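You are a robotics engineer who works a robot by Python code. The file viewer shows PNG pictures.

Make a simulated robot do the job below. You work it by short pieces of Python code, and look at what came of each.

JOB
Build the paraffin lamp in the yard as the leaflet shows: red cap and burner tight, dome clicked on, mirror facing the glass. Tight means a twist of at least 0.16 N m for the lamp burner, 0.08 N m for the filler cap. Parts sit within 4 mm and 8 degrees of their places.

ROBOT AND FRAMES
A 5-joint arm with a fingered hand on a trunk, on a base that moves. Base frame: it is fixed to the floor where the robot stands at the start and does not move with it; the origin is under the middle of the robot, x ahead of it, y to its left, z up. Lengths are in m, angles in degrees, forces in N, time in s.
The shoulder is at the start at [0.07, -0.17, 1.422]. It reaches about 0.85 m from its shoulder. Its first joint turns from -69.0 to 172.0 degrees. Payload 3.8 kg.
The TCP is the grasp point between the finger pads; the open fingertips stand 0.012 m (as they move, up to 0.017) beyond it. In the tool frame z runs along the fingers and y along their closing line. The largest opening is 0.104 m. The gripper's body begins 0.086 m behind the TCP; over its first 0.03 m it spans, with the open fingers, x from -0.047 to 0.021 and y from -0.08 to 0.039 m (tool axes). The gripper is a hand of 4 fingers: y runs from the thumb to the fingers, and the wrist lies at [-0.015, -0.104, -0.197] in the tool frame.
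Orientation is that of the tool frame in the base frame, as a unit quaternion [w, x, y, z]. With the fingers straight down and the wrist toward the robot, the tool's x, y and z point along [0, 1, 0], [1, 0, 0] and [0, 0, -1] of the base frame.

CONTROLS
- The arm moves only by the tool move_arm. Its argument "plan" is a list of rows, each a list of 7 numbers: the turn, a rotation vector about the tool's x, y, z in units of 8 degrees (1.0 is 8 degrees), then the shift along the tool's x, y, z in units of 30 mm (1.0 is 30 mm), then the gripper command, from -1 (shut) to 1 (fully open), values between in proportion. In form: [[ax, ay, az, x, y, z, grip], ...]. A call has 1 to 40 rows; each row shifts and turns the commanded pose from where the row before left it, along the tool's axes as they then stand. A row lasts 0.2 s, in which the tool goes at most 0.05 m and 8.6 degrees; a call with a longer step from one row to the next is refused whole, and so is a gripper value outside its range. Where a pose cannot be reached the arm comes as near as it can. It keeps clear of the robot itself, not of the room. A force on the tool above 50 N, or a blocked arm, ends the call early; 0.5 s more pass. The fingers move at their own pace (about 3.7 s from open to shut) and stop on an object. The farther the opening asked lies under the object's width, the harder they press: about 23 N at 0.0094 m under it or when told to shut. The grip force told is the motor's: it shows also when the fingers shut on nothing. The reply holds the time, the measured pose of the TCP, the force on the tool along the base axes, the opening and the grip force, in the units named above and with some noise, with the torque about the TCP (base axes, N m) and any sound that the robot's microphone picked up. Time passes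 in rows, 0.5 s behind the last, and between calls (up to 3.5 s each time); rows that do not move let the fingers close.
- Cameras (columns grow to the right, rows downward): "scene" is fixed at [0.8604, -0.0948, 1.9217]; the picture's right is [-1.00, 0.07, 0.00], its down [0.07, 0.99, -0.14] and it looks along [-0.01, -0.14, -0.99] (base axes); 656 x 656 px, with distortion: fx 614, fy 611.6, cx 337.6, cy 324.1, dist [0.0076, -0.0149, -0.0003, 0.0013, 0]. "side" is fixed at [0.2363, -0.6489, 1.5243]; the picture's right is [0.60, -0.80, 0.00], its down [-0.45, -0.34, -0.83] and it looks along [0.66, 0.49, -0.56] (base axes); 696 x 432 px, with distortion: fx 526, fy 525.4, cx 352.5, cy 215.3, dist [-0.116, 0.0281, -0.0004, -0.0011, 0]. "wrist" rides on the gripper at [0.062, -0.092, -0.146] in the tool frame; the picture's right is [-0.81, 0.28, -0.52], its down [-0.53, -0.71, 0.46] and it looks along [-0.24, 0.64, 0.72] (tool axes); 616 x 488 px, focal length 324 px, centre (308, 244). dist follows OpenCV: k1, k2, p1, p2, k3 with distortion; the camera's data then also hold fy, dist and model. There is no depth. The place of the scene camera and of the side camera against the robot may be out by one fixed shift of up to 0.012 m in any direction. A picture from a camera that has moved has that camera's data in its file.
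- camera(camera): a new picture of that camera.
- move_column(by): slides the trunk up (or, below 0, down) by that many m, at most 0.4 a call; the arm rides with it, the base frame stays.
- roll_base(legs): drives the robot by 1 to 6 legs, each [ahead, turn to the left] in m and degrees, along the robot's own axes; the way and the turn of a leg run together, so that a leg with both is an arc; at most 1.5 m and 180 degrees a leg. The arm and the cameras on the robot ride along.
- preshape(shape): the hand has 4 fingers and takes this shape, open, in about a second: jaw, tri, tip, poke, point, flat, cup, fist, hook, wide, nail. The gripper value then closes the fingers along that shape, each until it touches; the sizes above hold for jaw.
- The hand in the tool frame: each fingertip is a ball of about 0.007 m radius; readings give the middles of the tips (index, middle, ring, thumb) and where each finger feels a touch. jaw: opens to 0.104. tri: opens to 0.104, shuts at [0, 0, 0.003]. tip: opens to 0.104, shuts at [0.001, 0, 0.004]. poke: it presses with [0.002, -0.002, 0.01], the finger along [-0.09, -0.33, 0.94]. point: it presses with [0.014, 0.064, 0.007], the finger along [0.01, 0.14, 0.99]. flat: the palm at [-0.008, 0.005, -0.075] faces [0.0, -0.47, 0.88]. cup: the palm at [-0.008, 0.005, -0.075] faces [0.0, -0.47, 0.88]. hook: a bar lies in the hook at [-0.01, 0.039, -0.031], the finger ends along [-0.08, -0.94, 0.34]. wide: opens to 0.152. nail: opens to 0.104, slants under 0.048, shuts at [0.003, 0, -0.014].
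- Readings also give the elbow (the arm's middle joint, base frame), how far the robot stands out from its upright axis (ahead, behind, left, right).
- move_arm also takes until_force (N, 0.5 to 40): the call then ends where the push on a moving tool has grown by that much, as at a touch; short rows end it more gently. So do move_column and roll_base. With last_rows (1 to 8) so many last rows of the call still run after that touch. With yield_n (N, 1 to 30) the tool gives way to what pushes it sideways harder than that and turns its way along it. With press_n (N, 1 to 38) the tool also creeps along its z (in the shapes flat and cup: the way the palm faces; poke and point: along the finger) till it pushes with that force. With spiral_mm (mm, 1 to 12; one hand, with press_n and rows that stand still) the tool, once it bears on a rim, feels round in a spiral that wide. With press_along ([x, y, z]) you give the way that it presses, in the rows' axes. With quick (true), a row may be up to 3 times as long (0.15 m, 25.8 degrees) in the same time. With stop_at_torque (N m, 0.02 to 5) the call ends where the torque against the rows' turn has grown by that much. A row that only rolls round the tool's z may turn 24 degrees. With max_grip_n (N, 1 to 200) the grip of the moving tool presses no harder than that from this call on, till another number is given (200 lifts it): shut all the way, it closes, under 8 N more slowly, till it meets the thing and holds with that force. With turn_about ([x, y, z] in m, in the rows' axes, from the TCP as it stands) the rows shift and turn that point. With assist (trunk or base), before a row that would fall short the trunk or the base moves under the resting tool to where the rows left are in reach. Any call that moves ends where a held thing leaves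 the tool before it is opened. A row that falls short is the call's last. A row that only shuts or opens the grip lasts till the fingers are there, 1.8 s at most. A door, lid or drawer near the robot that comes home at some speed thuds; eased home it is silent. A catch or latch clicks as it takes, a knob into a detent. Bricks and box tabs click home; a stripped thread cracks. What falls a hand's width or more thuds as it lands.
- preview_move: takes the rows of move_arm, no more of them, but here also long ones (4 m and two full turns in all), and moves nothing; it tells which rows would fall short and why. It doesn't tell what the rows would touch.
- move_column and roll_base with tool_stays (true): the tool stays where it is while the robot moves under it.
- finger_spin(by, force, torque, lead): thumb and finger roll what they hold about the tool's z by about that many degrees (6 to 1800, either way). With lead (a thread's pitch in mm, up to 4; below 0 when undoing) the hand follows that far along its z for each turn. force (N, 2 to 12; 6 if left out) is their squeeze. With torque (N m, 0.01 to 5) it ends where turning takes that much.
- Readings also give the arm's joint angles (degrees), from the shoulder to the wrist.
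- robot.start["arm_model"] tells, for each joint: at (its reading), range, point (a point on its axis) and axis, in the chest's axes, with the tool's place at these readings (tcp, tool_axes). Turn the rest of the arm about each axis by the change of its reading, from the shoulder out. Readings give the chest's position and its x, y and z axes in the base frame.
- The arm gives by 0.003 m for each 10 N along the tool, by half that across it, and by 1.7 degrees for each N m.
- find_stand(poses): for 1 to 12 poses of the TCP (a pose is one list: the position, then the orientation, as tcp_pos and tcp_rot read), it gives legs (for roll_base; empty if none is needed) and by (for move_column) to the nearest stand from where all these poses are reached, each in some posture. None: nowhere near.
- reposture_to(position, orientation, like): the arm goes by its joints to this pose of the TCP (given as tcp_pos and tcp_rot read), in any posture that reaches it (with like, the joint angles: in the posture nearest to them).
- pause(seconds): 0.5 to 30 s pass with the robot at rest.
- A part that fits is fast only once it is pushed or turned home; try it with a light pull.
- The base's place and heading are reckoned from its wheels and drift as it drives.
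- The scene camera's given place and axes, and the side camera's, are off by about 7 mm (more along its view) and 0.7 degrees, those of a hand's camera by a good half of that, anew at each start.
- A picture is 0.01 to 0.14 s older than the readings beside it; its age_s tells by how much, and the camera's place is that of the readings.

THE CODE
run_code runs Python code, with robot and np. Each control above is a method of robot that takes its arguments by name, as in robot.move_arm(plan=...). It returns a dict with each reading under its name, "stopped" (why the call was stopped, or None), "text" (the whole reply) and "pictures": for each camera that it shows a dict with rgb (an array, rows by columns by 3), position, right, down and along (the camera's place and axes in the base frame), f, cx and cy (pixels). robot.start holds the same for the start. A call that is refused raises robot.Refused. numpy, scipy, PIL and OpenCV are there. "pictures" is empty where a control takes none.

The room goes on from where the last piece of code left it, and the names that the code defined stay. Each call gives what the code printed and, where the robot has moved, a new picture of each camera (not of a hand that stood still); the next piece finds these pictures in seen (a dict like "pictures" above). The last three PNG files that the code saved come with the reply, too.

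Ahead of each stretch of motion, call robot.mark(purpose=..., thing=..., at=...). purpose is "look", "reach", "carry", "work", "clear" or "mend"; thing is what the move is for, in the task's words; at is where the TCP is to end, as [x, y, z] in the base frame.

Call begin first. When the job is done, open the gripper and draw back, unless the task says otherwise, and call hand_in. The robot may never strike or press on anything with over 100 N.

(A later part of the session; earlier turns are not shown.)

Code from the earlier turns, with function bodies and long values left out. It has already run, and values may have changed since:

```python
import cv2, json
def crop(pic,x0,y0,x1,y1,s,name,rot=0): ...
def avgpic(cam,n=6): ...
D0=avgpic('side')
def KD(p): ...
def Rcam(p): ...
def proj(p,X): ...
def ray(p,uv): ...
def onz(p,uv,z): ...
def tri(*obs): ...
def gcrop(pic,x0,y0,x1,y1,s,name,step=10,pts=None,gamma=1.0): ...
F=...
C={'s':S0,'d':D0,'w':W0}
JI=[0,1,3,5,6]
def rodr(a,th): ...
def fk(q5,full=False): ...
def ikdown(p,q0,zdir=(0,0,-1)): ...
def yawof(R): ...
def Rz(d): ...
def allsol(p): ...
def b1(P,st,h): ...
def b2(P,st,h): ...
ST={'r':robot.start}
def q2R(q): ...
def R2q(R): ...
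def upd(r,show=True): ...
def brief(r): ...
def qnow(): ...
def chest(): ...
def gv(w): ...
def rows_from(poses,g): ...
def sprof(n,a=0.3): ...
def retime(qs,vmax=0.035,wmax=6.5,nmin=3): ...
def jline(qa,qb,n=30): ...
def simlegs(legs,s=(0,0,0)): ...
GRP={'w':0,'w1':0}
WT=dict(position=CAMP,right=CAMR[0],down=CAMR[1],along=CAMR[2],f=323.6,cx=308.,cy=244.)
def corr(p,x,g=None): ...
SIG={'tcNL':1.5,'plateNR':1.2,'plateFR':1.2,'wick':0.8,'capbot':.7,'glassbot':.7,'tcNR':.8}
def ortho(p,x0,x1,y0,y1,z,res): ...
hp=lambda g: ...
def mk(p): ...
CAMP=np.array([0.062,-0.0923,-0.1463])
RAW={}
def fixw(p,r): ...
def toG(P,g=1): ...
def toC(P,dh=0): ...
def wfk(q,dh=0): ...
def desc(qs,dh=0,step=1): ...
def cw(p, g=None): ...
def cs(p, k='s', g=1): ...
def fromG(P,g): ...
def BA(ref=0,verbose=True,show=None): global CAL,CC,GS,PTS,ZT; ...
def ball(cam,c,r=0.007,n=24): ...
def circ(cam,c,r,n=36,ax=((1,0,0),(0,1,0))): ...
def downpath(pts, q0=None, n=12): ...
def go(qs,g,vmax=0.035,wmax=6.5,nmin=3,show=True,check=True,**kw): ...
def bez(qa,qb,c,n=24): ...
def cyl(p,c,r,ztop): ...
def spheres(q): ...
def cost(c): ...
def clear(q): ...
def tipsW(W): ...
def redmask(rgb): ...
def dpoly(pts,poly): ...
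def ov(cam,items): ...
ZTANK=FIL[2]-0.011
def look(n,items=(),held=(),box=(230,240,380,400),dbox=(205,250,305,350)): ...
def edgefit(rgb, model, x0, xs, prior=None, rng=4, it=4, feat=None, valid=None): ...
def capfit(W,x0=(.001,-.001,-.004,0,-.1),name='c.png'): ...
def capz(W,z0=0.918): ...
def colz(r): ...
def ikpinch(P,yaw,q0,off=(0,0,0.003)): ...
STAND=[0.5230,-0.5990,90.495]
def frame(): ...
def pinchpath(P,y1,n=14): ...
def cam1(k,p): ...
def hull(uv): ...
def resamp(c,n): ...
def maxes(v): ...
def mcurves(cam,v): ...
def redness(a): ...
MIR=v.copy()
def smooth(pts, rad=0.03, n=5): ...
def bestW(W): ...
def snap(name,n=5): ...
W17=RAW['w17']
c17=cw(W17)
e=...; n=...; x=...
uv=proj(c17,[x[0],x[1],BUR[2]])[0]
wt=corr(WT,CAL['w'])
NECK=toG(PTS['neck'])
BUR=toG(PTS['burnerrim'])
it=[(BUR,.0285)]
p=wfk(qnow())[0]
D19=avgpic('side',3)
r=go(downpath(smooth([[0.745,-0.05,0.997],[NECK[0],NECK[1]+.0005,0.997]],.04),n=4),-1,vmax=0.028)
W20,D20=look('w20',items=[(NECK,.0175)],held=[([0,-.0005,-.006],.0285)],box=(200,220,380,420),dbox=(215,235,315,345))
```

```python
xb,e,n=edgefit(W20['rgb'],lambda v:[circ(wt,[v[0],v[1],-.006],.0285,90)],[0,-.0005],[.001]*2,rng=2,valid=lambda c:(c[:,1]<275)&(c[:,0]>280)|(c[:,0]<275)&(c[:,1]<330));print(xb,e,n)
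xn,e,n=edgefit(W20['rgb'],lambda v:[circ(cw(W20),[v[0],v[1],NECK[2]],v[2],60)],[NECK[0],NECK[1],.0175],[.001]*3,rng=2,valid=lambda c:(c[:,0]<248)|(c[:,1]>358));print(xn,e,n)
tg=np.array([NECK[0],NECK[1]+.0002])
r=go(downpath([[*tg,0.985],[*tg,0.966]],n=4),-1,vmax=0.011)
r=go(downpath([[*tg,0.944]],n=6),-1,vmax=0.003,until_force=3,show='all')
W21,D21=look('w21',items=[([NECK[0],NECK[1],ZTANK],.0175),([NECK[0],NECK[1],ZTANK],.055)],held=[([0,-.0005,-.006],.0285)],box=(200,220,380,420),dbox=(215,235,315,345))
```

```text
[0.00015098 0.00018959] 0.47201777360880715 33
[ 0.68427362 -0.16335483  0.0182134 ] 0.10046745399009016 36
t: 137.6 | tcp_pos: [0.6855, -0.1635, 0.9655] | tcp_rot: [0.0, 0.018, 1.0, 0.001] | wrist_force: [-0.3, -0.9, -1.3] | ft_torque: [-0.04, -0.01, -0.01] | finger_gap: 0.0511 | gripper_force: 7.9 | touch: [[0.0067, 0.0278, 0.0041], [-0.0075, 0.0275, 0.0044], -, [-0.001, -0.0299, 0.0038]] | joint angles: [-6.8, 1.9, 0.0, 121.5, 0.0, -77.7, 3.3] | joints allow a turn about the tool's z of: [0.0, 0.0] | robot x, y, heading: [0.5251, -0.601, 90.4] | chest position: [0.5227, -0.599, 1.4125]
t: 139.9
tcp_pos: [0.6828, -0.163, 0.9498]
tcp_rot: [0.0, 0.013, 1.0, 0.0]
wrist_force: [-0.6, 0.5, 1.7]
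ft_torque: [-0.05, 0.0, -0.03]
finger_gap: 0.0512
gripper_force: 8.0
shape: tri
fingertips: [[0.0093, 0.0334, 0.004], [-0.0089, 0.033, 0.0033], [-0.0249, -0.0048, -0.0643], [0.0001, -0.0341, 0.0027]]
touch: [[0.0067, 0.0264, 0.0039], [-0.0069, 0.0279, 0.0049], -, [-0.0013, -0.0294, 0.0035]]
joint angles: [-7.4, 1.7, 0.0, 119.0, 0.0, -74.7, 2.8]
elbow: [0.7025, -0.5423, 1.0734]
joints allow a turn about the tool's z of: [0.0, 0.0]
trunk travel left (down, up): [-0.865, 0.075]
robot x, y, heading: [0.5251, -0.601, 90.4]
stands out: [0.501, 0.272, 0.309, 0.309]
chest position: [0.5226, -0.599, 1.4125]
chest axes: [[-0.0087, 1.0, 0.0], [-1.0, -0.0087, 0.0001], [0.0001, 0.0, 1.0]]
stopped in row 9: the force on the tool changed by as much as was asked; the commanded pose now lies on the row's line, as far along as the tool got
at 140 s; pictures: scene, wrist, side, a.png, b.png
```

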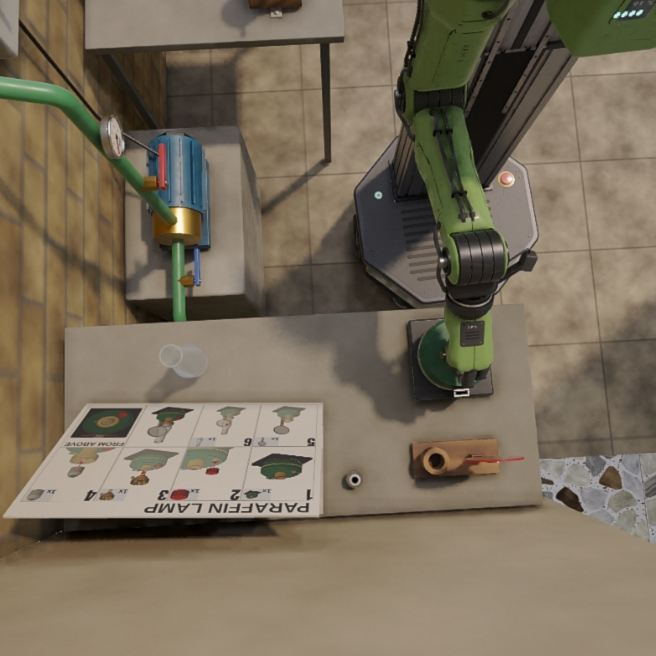

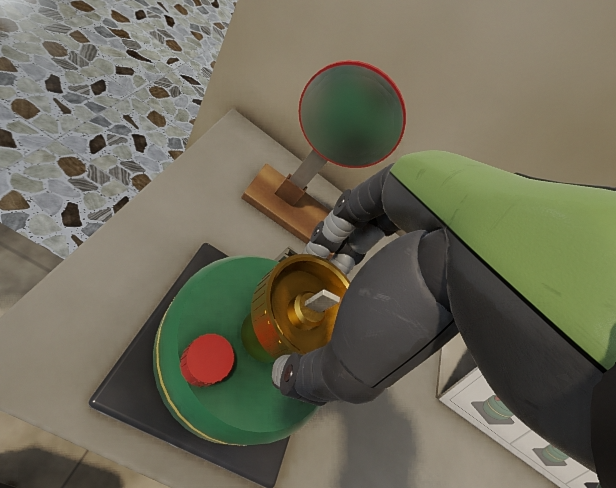

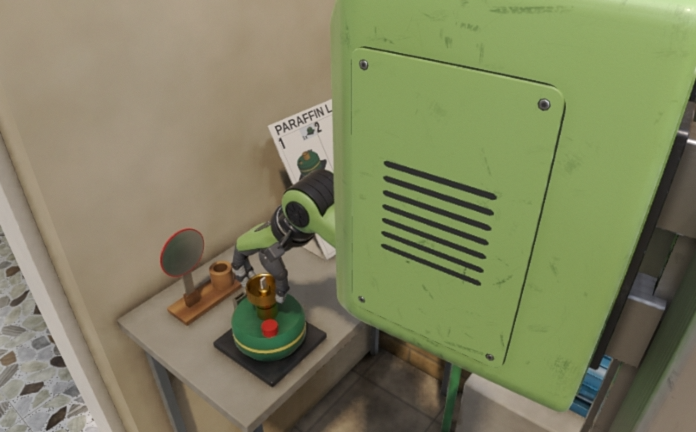

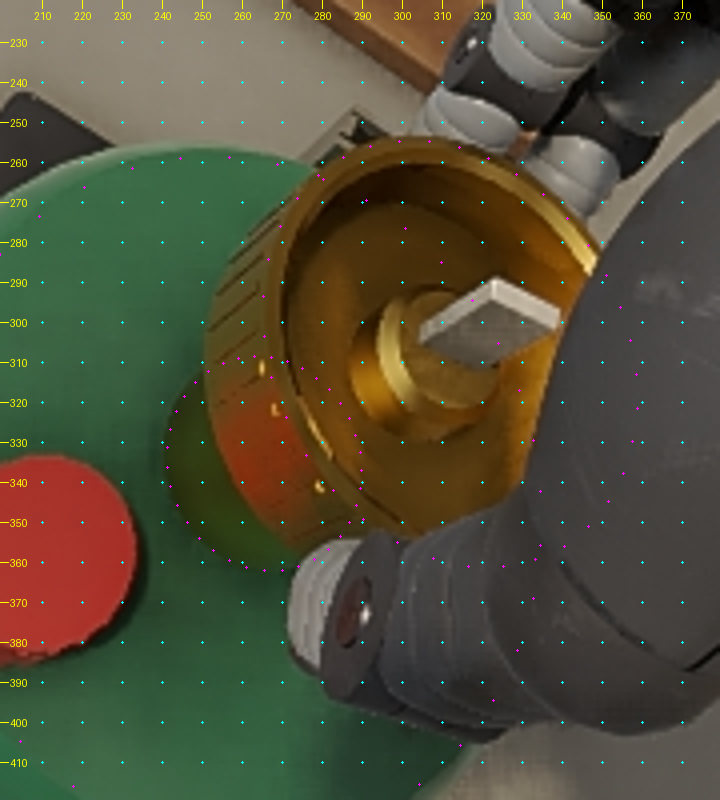

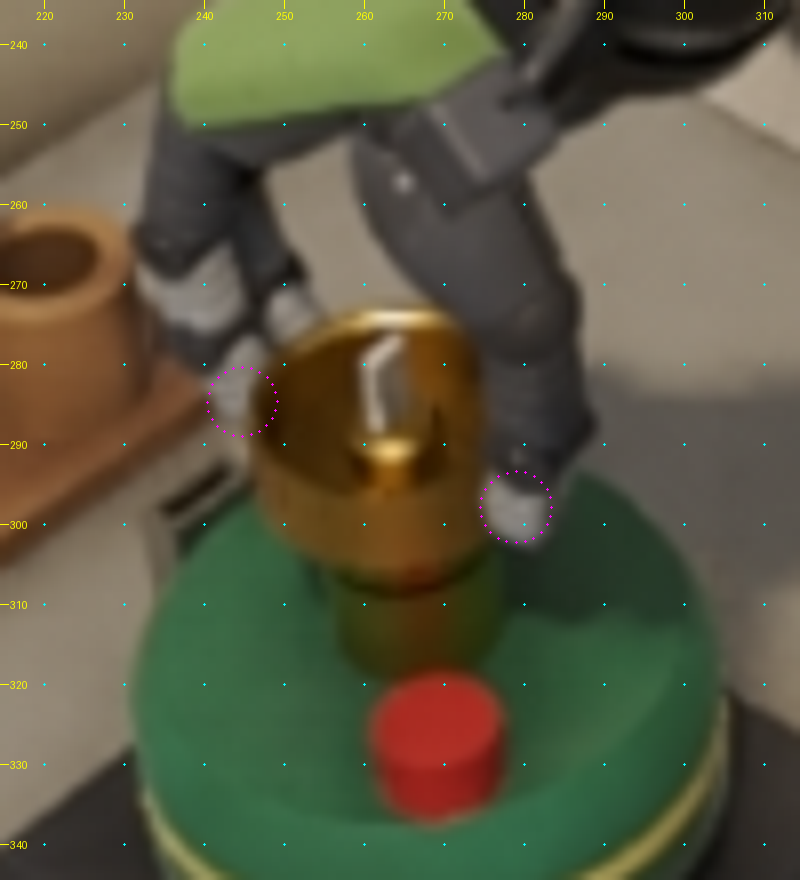

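```python
ZRIM=W21['tcp'][2]+0.006;print(ZRIM)
robot.mark(purpose="reach",thing="lamp burner",at=[NECK[0],NECK[1],ZRIM-0.004])
qq=retime(downpath([[NECK[0],NECK[1],ZRIM+0.018]],n=4),0.012)
r=upd(robot.move_arm(plan=[[0,0,0,0,0,0,gv(0.068)]]+rows_from([fk(q) for q in qq],gv(0.095))))
W22=snap('w22');D22=avgpic('side',4)
assert r['finger_gap']>0.075 and r['stopped'] is None
r=upd(robot.preshape(shape='tip'))
r=go(downpath([[NECK[0],NECK[1]+.0005,ZRIM-0.004]],n=4),gv(0.066),vmax=0.008)
W23,D23=look('w23',items=[([NECK[0],NECK[1],ZRIM],.0285),([NECK[0],NECK[1],ZTANK],.055)],box=(200,220,380,420),dbox=(215,235,315,345))
gcrop(W22,200,220,380,420,5,'c.png',pts=circ(cw(W22),[NECK[0],NECK[1],ZRIM],.0285))
```

```text
0.9569425745906921
t: 142.0 | tcp_pos: [0.6843, -0.1635, 0.9744] | tcp_rot: [0.0, 0.014, 1.0, 0.001] | wrist_force: [0.0, 0.7, -0.3] | ft_torque: [0.02, -0.02, 0.03] | finger_gap: 0.0947 | gripper_force: 0.1 | joint angles: [-6.4, 1.8, 0.0, 122.9, 0.0, -79.6, 2.8] | joints allow a turn about the tool's z of: [0.0, 0.0] | robot x, y, heading: [0.5251, -0.601, 90.4] | chest position: [0.5227, -0.599, 1.4125]
t: 142.9 | tcp_pos: [0.6843, -0.1635, 0.9743] | tcp_rot: [0.0, 0.014, 1.0, 0.001] | wrist_force: [0.1, -0.3, 0.2] | ft_torque: [0.02, 0.01, -0.01] | finger_gap: 0.1017 | gripper_force: 0.0 | joint angles: [-6.4, 1.8, 0.0, 122.9, 0.0, -79.5, 2.8] | robot x, y, heading: [0.5251, -0.601, 90.4] | chest position: [0.5227, -0.5991, 1.4125]
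t: 144.3 | tcp_pos: [0.6836, -0.1636, 0.9526] | tcp_rot: [0.0, 0.013, 1.0, 0.001] | wrist_force: [-0.1, -0.1, 0.1] | ft_torque: [0.0, -0.03, -0.06] | finger_gap: 0.0688 | gripper_force: 0.0 | joint angles: [-7.4, 1.6, 0.0, 119.3, 0.0, -74.9, 2.8] | joints allow a turn about the tool's z of: [0.0, 0.0] | robot x, y, heading: [0.5251, -0.601, 90.4] | chest position: [0.5226, -0.599, 1.4125]
at 144 s; pictures: scene, wrist, side, a.png, b.png, c.png
```

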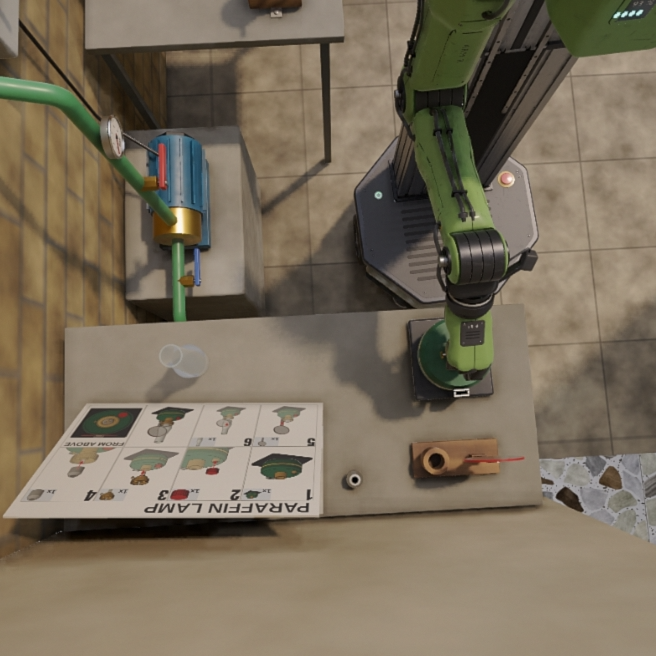

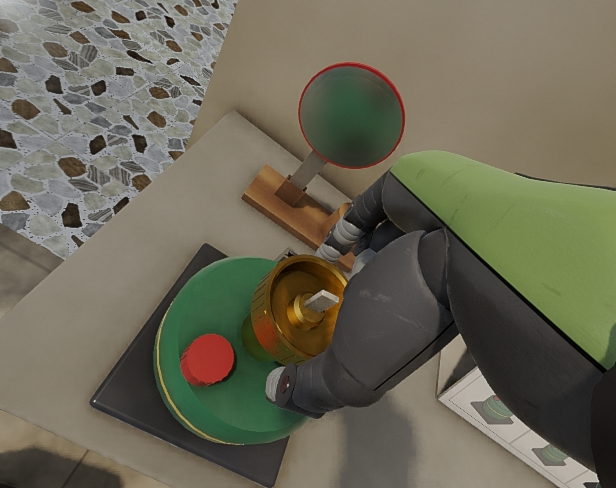

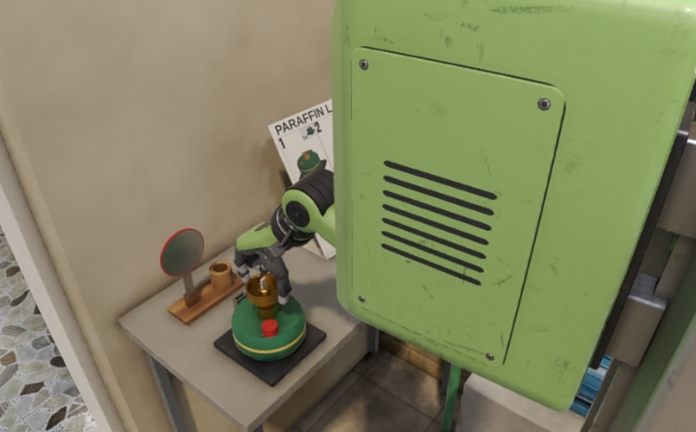

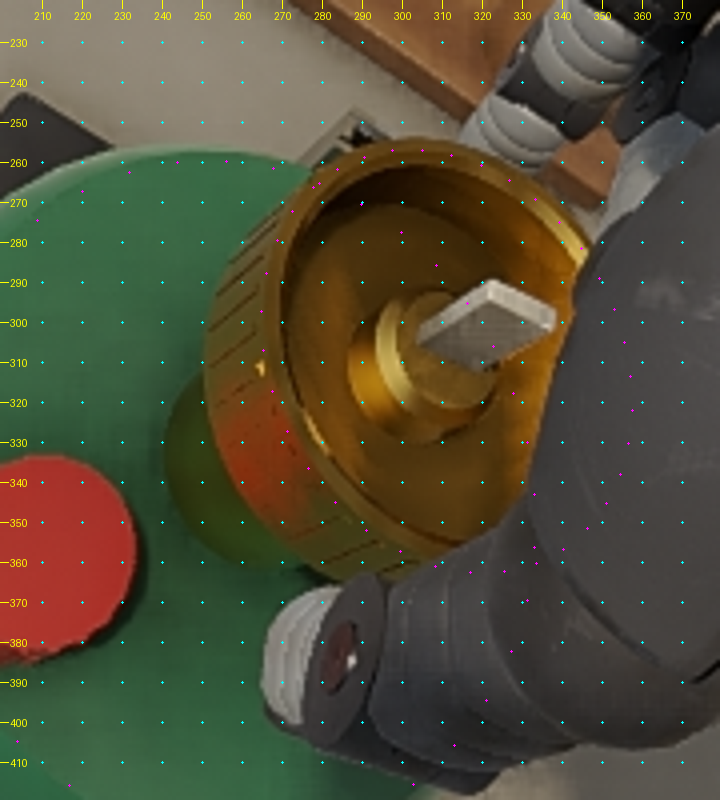

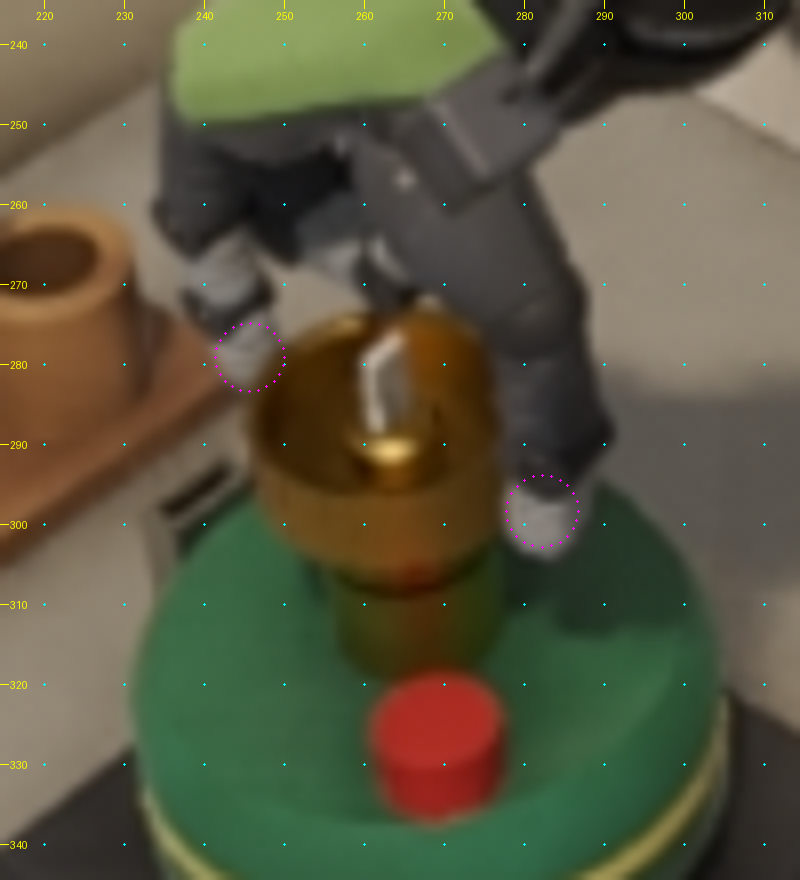

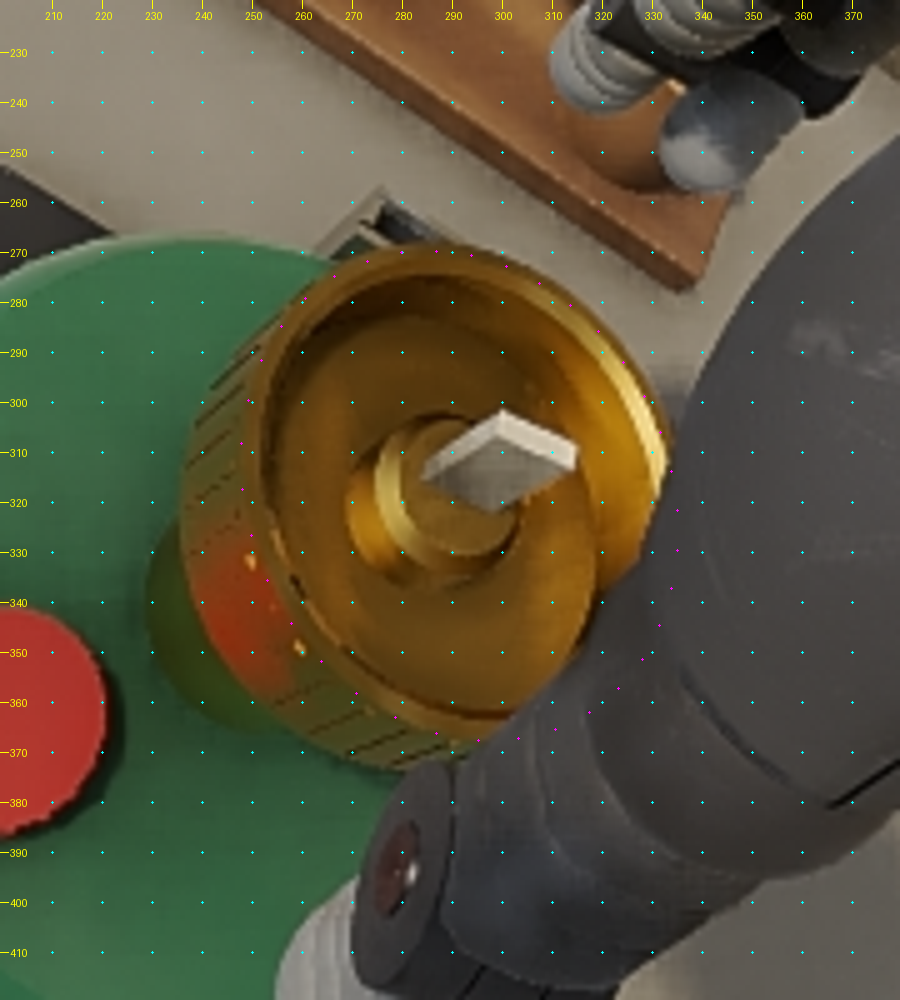

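```python
robot.mark(purpose="work",thing="lamp burner",at=[NECK[0],NECK[1],ZRIM-0.008])
r=upd(robot.finger_spin(by=200,force=7,torque=0.065,lead=3),'all')
W24,D24=look('w24',items=[([NECK[0],NECK[1],ZRIM],.0285),([NECK[0],NECK[1],ZTANK],.055)],box=(200,220,380,420),dbox=(215,235,315,345))
```

```text
t: 161.6
tcp_pos: [0.6841, -0.1625, 0.9509]
tcp_rot: [0.0, 0.013, 1.0, 0.001]
wrist_force: [0.9, 0.2, -0.2]
mean force: [0.01, 0.18, 0.04]
ft_torque: [0.01, 0.01, -0.01]
finger_gap: 0.0682
gripper_force: 0.0
shape: tip
fingertips: [[0.0067, 0.0365, 0.004], [-0.009, -0.0035, -0.0506], [-0.0249, -0.0065, -0.0596], [-0.0068, -0.0384, 0.0028]]
joint angles: [-7.5, 1.7, 0.0, 119.0, 0.0, -74.6, 2.8]
elbow: [0.7025, -0.5424, 1.0734]
trunk travel left (down, up): [-0.865, 0.075]
robot x, y, heading: [0.5251, -0.601, 90.4]
stands out: [0.491, 0.272, 0.309, 0.309]
chest position: [0.5226, -0.5991, 1.4125]
chest axes: [[-0.0087, 1.0, 0.0], [-1.0, -0.0087, 0.0001], [0.0001, 0.0, 1.0]]
fingers rolled: 199.0
strokes: 7
at 162 s; pictures: scene, wrist, side, a.png, b.png
```

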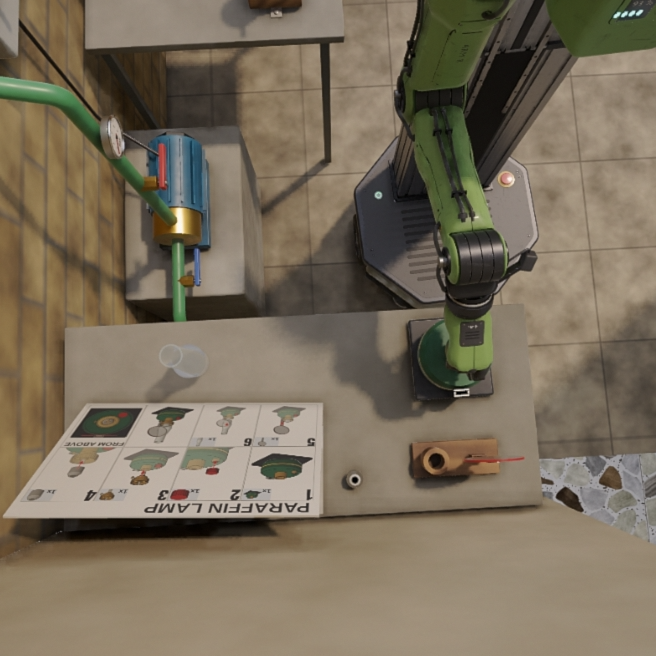

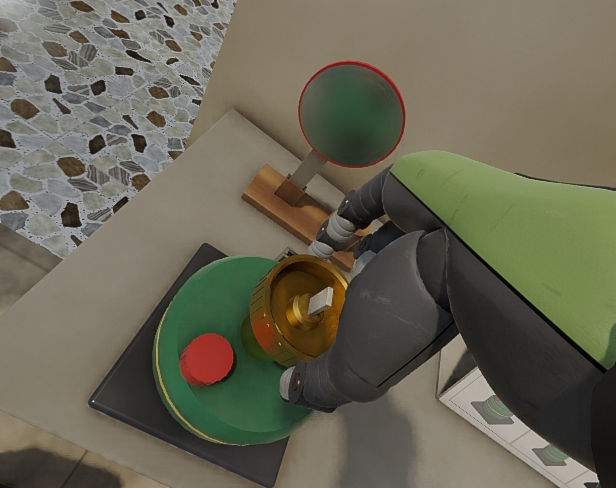

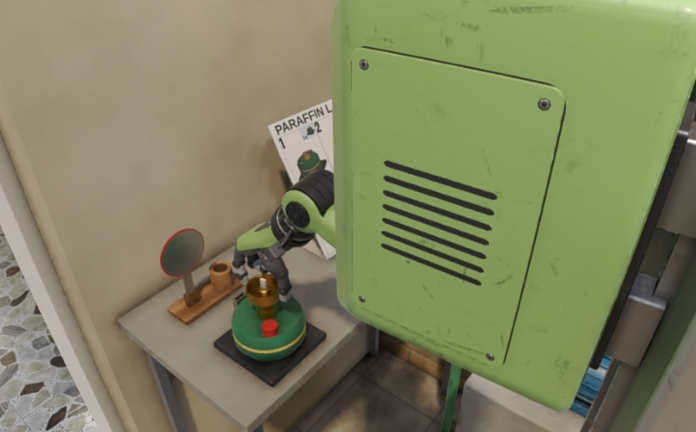

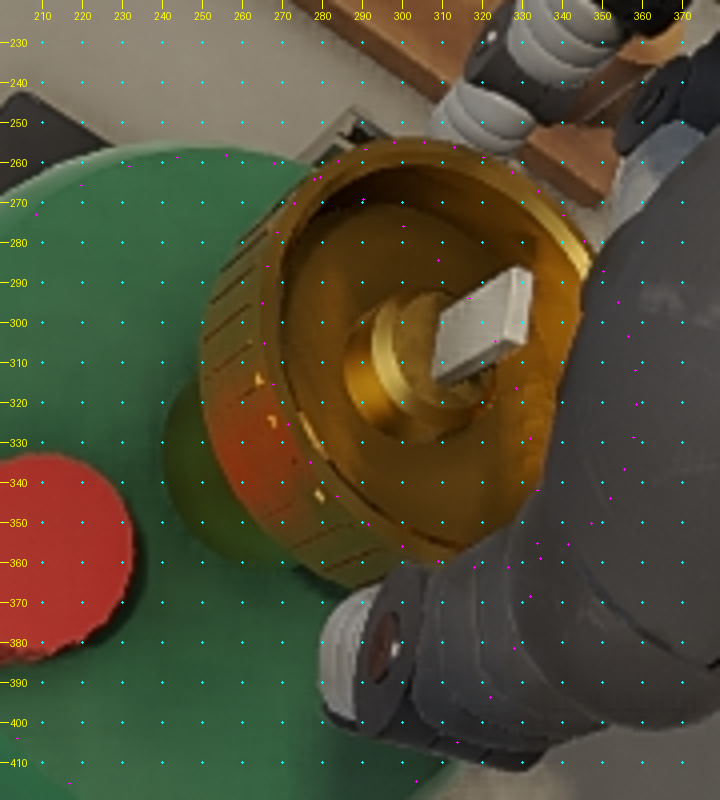

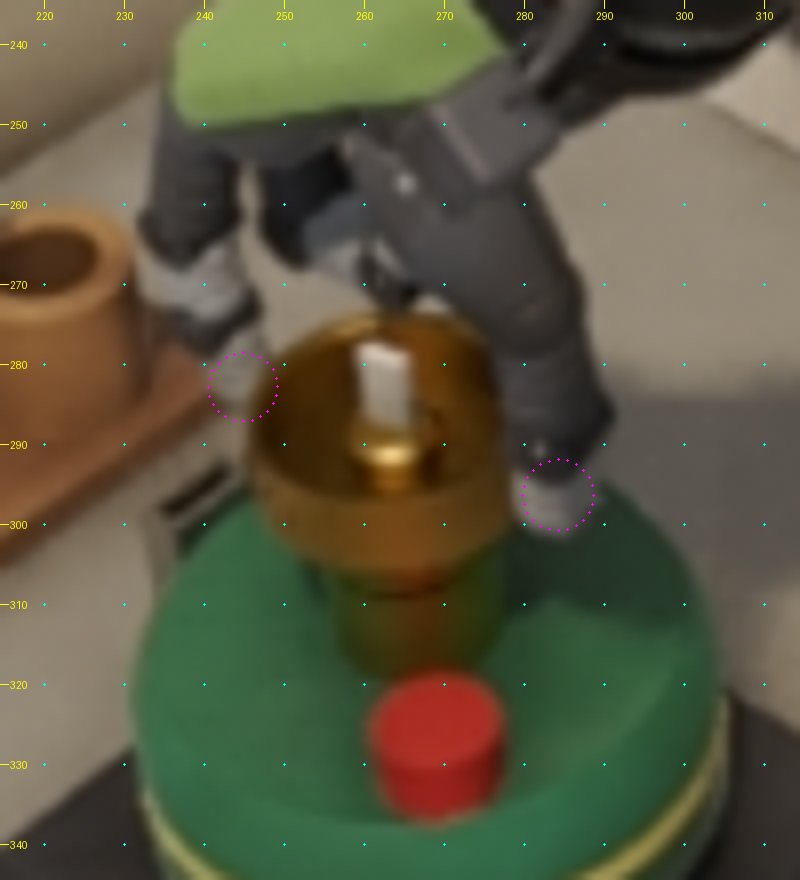

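```python
S24=avgpic('scene',5)
kn=[[NECK[0]+.037*np.cos(a),NECK[1]+.037*np.sin(a),ZRIM-.027] for a in np.radians([-60,120])]
gcrop(S24,415,305,515,405,9,'a.png',pts=proj(cs(S24),kn),gamma=.6)
gcrop(D24,225,260,305,330,12,'b.png',pts=proj(cs(D24,'d'),kn),gamma=.7)
gcrop(W24,240,230,360,380,6,'c.png',pts=proj(cw(W24),kn),gamma=.7)
def shift(A,B,box):
    x0,y0,x1,y1=box;a=cv2.resize(A['rgb'][y0:y1,x0:x1],None,fx=10,fy=10,interpolation=cv2.INTER_CUBIC);b=cv2.resize(B['rgb'][y0-5:y1+5,x0-5:x1+5],None,fx=10,fy=10,interpolation=cv2.INTER_CUBIC)
    m=cv2.matchTemplate(b,a,cv2.TM_CCOEFF_NORMED);_,v,_,l=cv2.minMaxLoc(m);return (l[0]-50)/10,(l[1]-50)/10,round(v,3)
print('burner',shift(D23,D24,(247,288,272,306)),'tank',shift(D0,D24,(232,338,325,365)))
```

```text
burner (0.1, 0.6, 0.958) tank (-0.1, 0.1, 0.969)
at 162 s; pictures: a.png, b.png, c.png
```

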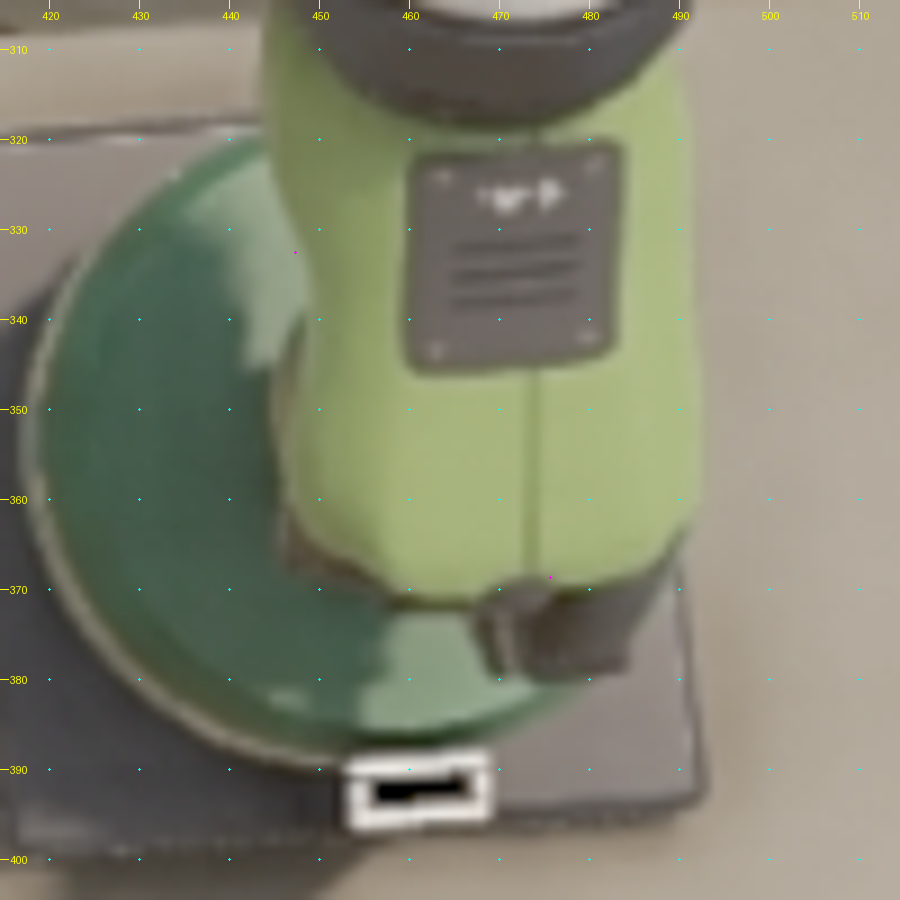

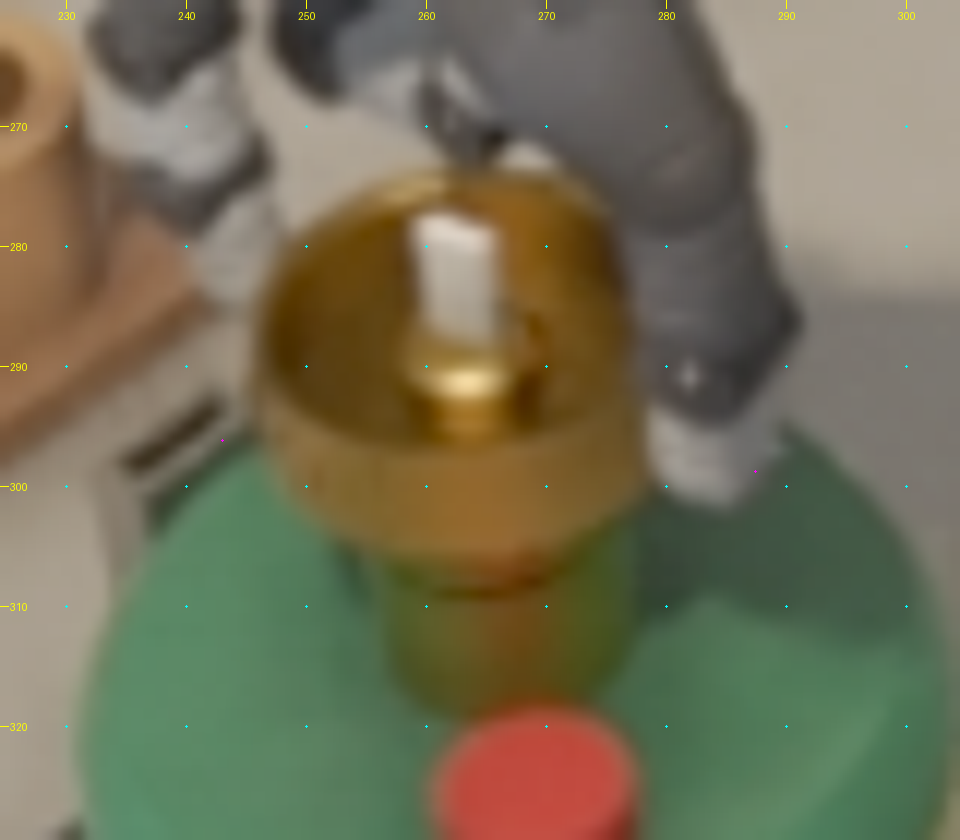

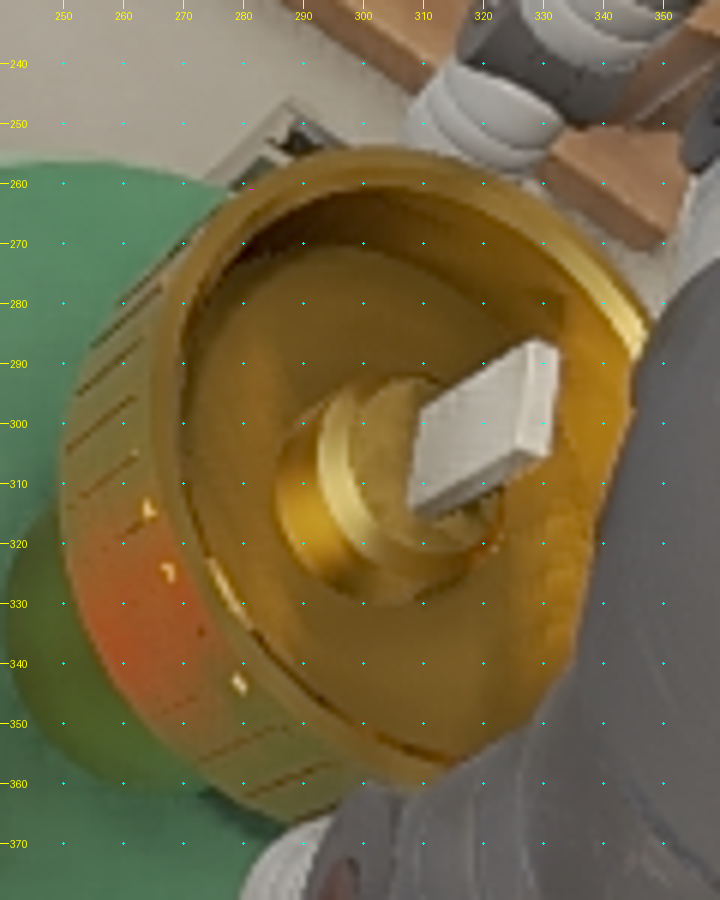

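```python
r=upd(robot.finger_spin(by=360,force=7,torque=0.065,lead=2),'all')
W25,D25=look('w25',items=[([NECK[0],NECK[1],ZRIM-.002],.0285),([NECK[0],NECK[1],ZTANK],.055)],box=(200,220,380,420),dbox=(215,235,315,345))
print('burner',shift(D23,D25,(247,288,272,306)),'tank',shift(D0,D25,(232,338,325,365)))
```

```text
t: 186.7
tcp_pos: [0.6829, -0.1631, 0.949]
tcp_rot: [0.0, 0.013, 1.0, 0.001]
wrist_force: [-0.2, 0.1, 0.4]
mean force: [0.19, 0.36, -0.04]
ft_torque: [-0.03, -0.04, 0.0]
finger_gap: 0.0651
gripper_force: 0.1
shape: tip
fingertips: [[0.0059, 0.0369, 0.0043], [-0.009, -0.0035, -0.0506], [-0.0243, -0.006, -0.0571], [-0.0054, -0.0365, 0.0028]]
joint angles: [-7.6, 1.7, 0.0, 118.6, 0.0, -74.1, 2.8]
elbow: [0.7021, -0.5452, 1.07]
trunk travel left (down, up): [-0.865, 0.075]
robot x, y, heading: [0.5251, -0.601, 90.4]
stands out: [0.491, 0.272, 0.309, 0.309]
chest position: [0.5227, -0.599, 1.4125]
chest axes: [[-0.0088, 1.0, 0.0], [-1.0, -0.0088, 0.0001], [0.0001, 0.0, 1.0]]
fingers rolled: 358.0
strokes: 11
burner (0.3, 1.3, 0.952) tank (-0.2, 0.1, 0.969)
at 187 s; pictures: scene, wrist, side, a.png, b.png
```

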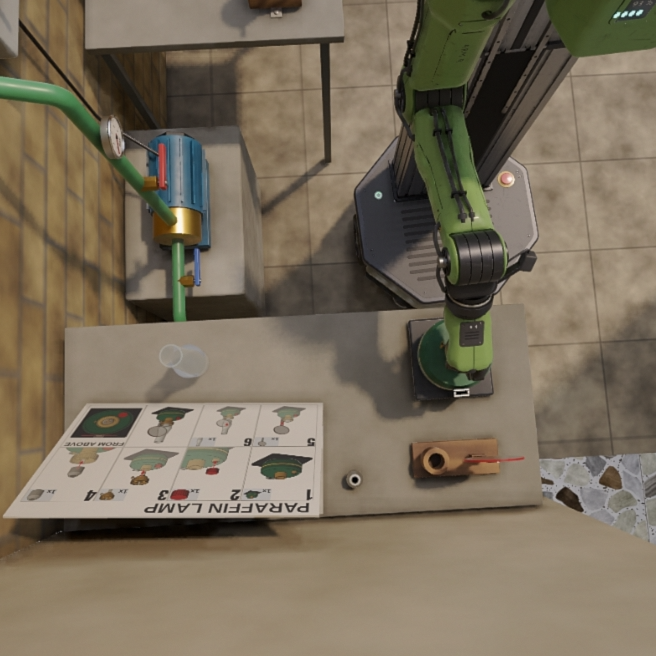

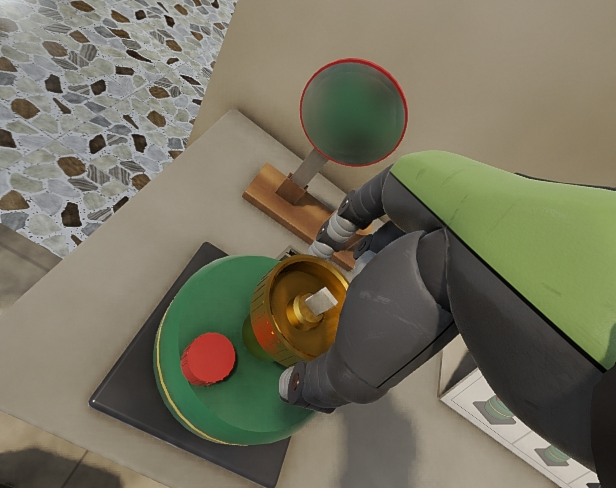

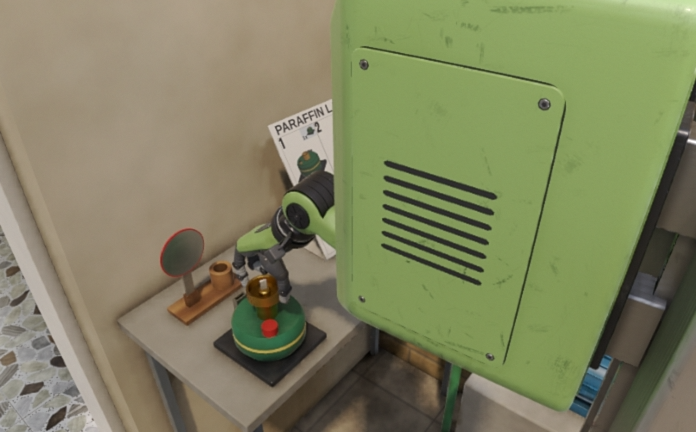

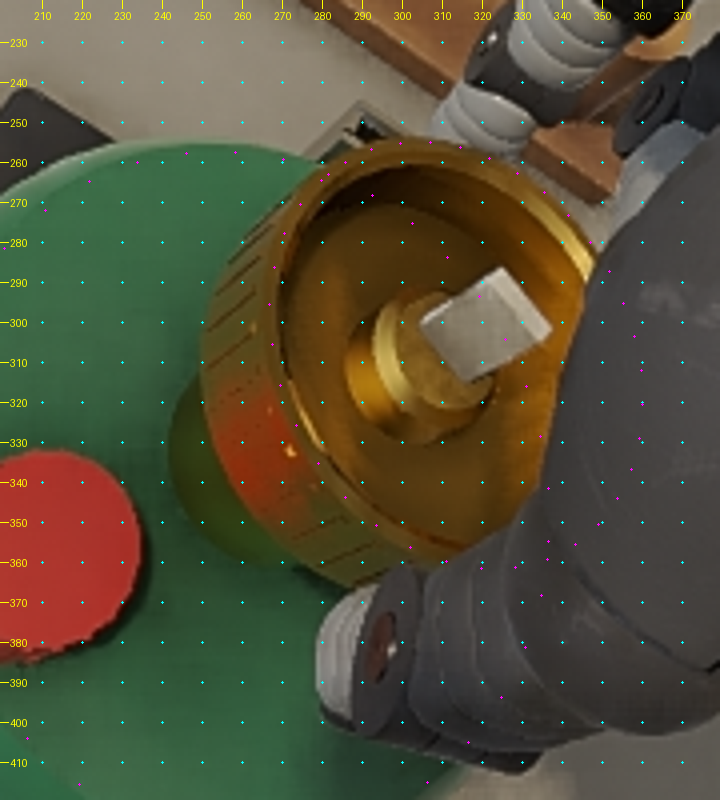

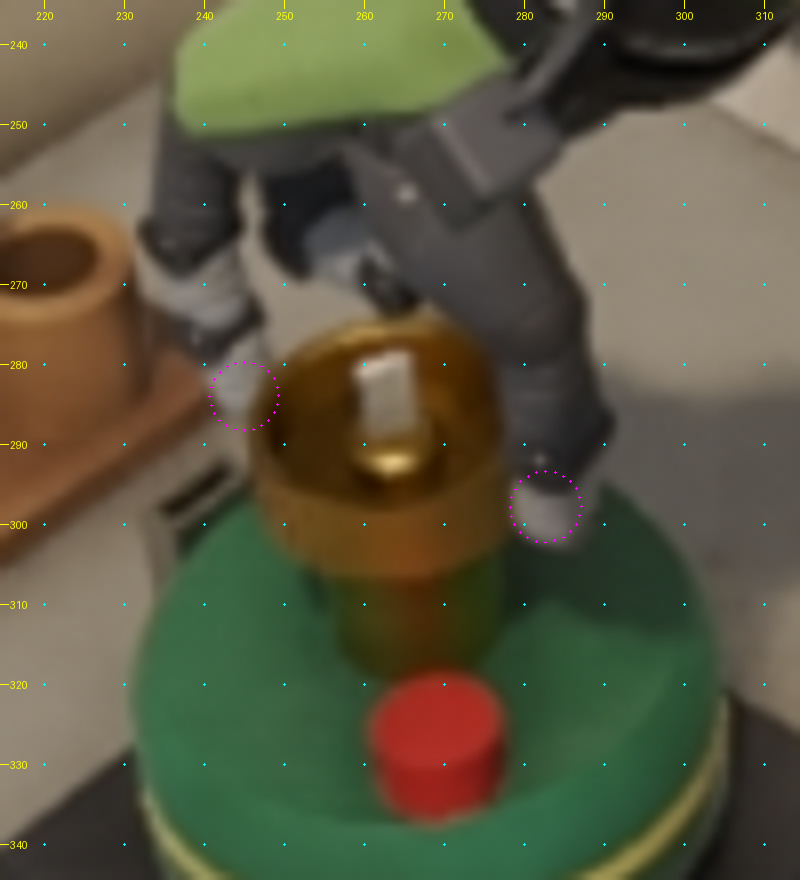

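```python
r=upd(robot.finger_spin(by=66,force=7,torque=0.05,lead=1.5),'all')
W26,D26=look('w26',items=[([NECK[0],NECK[1],ZRIM-.003],.0285),([NECK[0],NECK[1],ZTANK],.055)],box=(200,220,380,420),dbox=(215,235,315,345))
print('burner',shift(D23,D26,(247,288,272,306)),'tank',shift(D0,D26,(232,338,325,365)))
gcrop(avgpic('scene',4),415,305,515,405,9,'c.png',gamma=.6)
```

```text
t: 195.5
tcp_pos: [0.6829, -0.1632, 0.9488]
tcp_rot: [0.0, 0.013, 1.0, 0.001]
wrist_force: [0.1, -0.1, 1.1]
mean force: [0.34, 0.24, -0.28]
ft_torque: [-0.03, 0.01, 0.0]
finger_gap: 0.0725
gripper_force: 0.1
shape: tip
fingertips: [[0.0081, 0.0368, 0.0035], [-0.0088, -0.0044, -0.0492], [-0.025, -0.0076, -0.0576], [-0.0084, -0.0373, 0.0036]]
joint angles: [-7.6, 1.7, 0.0, 118.6, 0.0, -74.1, 2.8]
elbow: [0.7021, -0.5452, 1.07]
trunk travel left (down, up): [-0.865, 0.075]
robot x, y, heading: [0.5251, -0.6011, 90.4]
stands out: [0.491, 0.272, 0.309, 0.309]
chest position: [0.5226, -0.5991, 1.4125]
chest axes: [[-0.0087, 1.0, 0.0], [-1.0, -0.0087, 0.0001], [0.0001, 0.0, 1.0]]
fingers rolled: 65.0
strokes: 3
burner (0.3, 1.6, 0.934) tank (-0.2, 0.1, 0.969)
at 196 s; pictures: scene, wrist, side, a.png, b.png, c.png
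```

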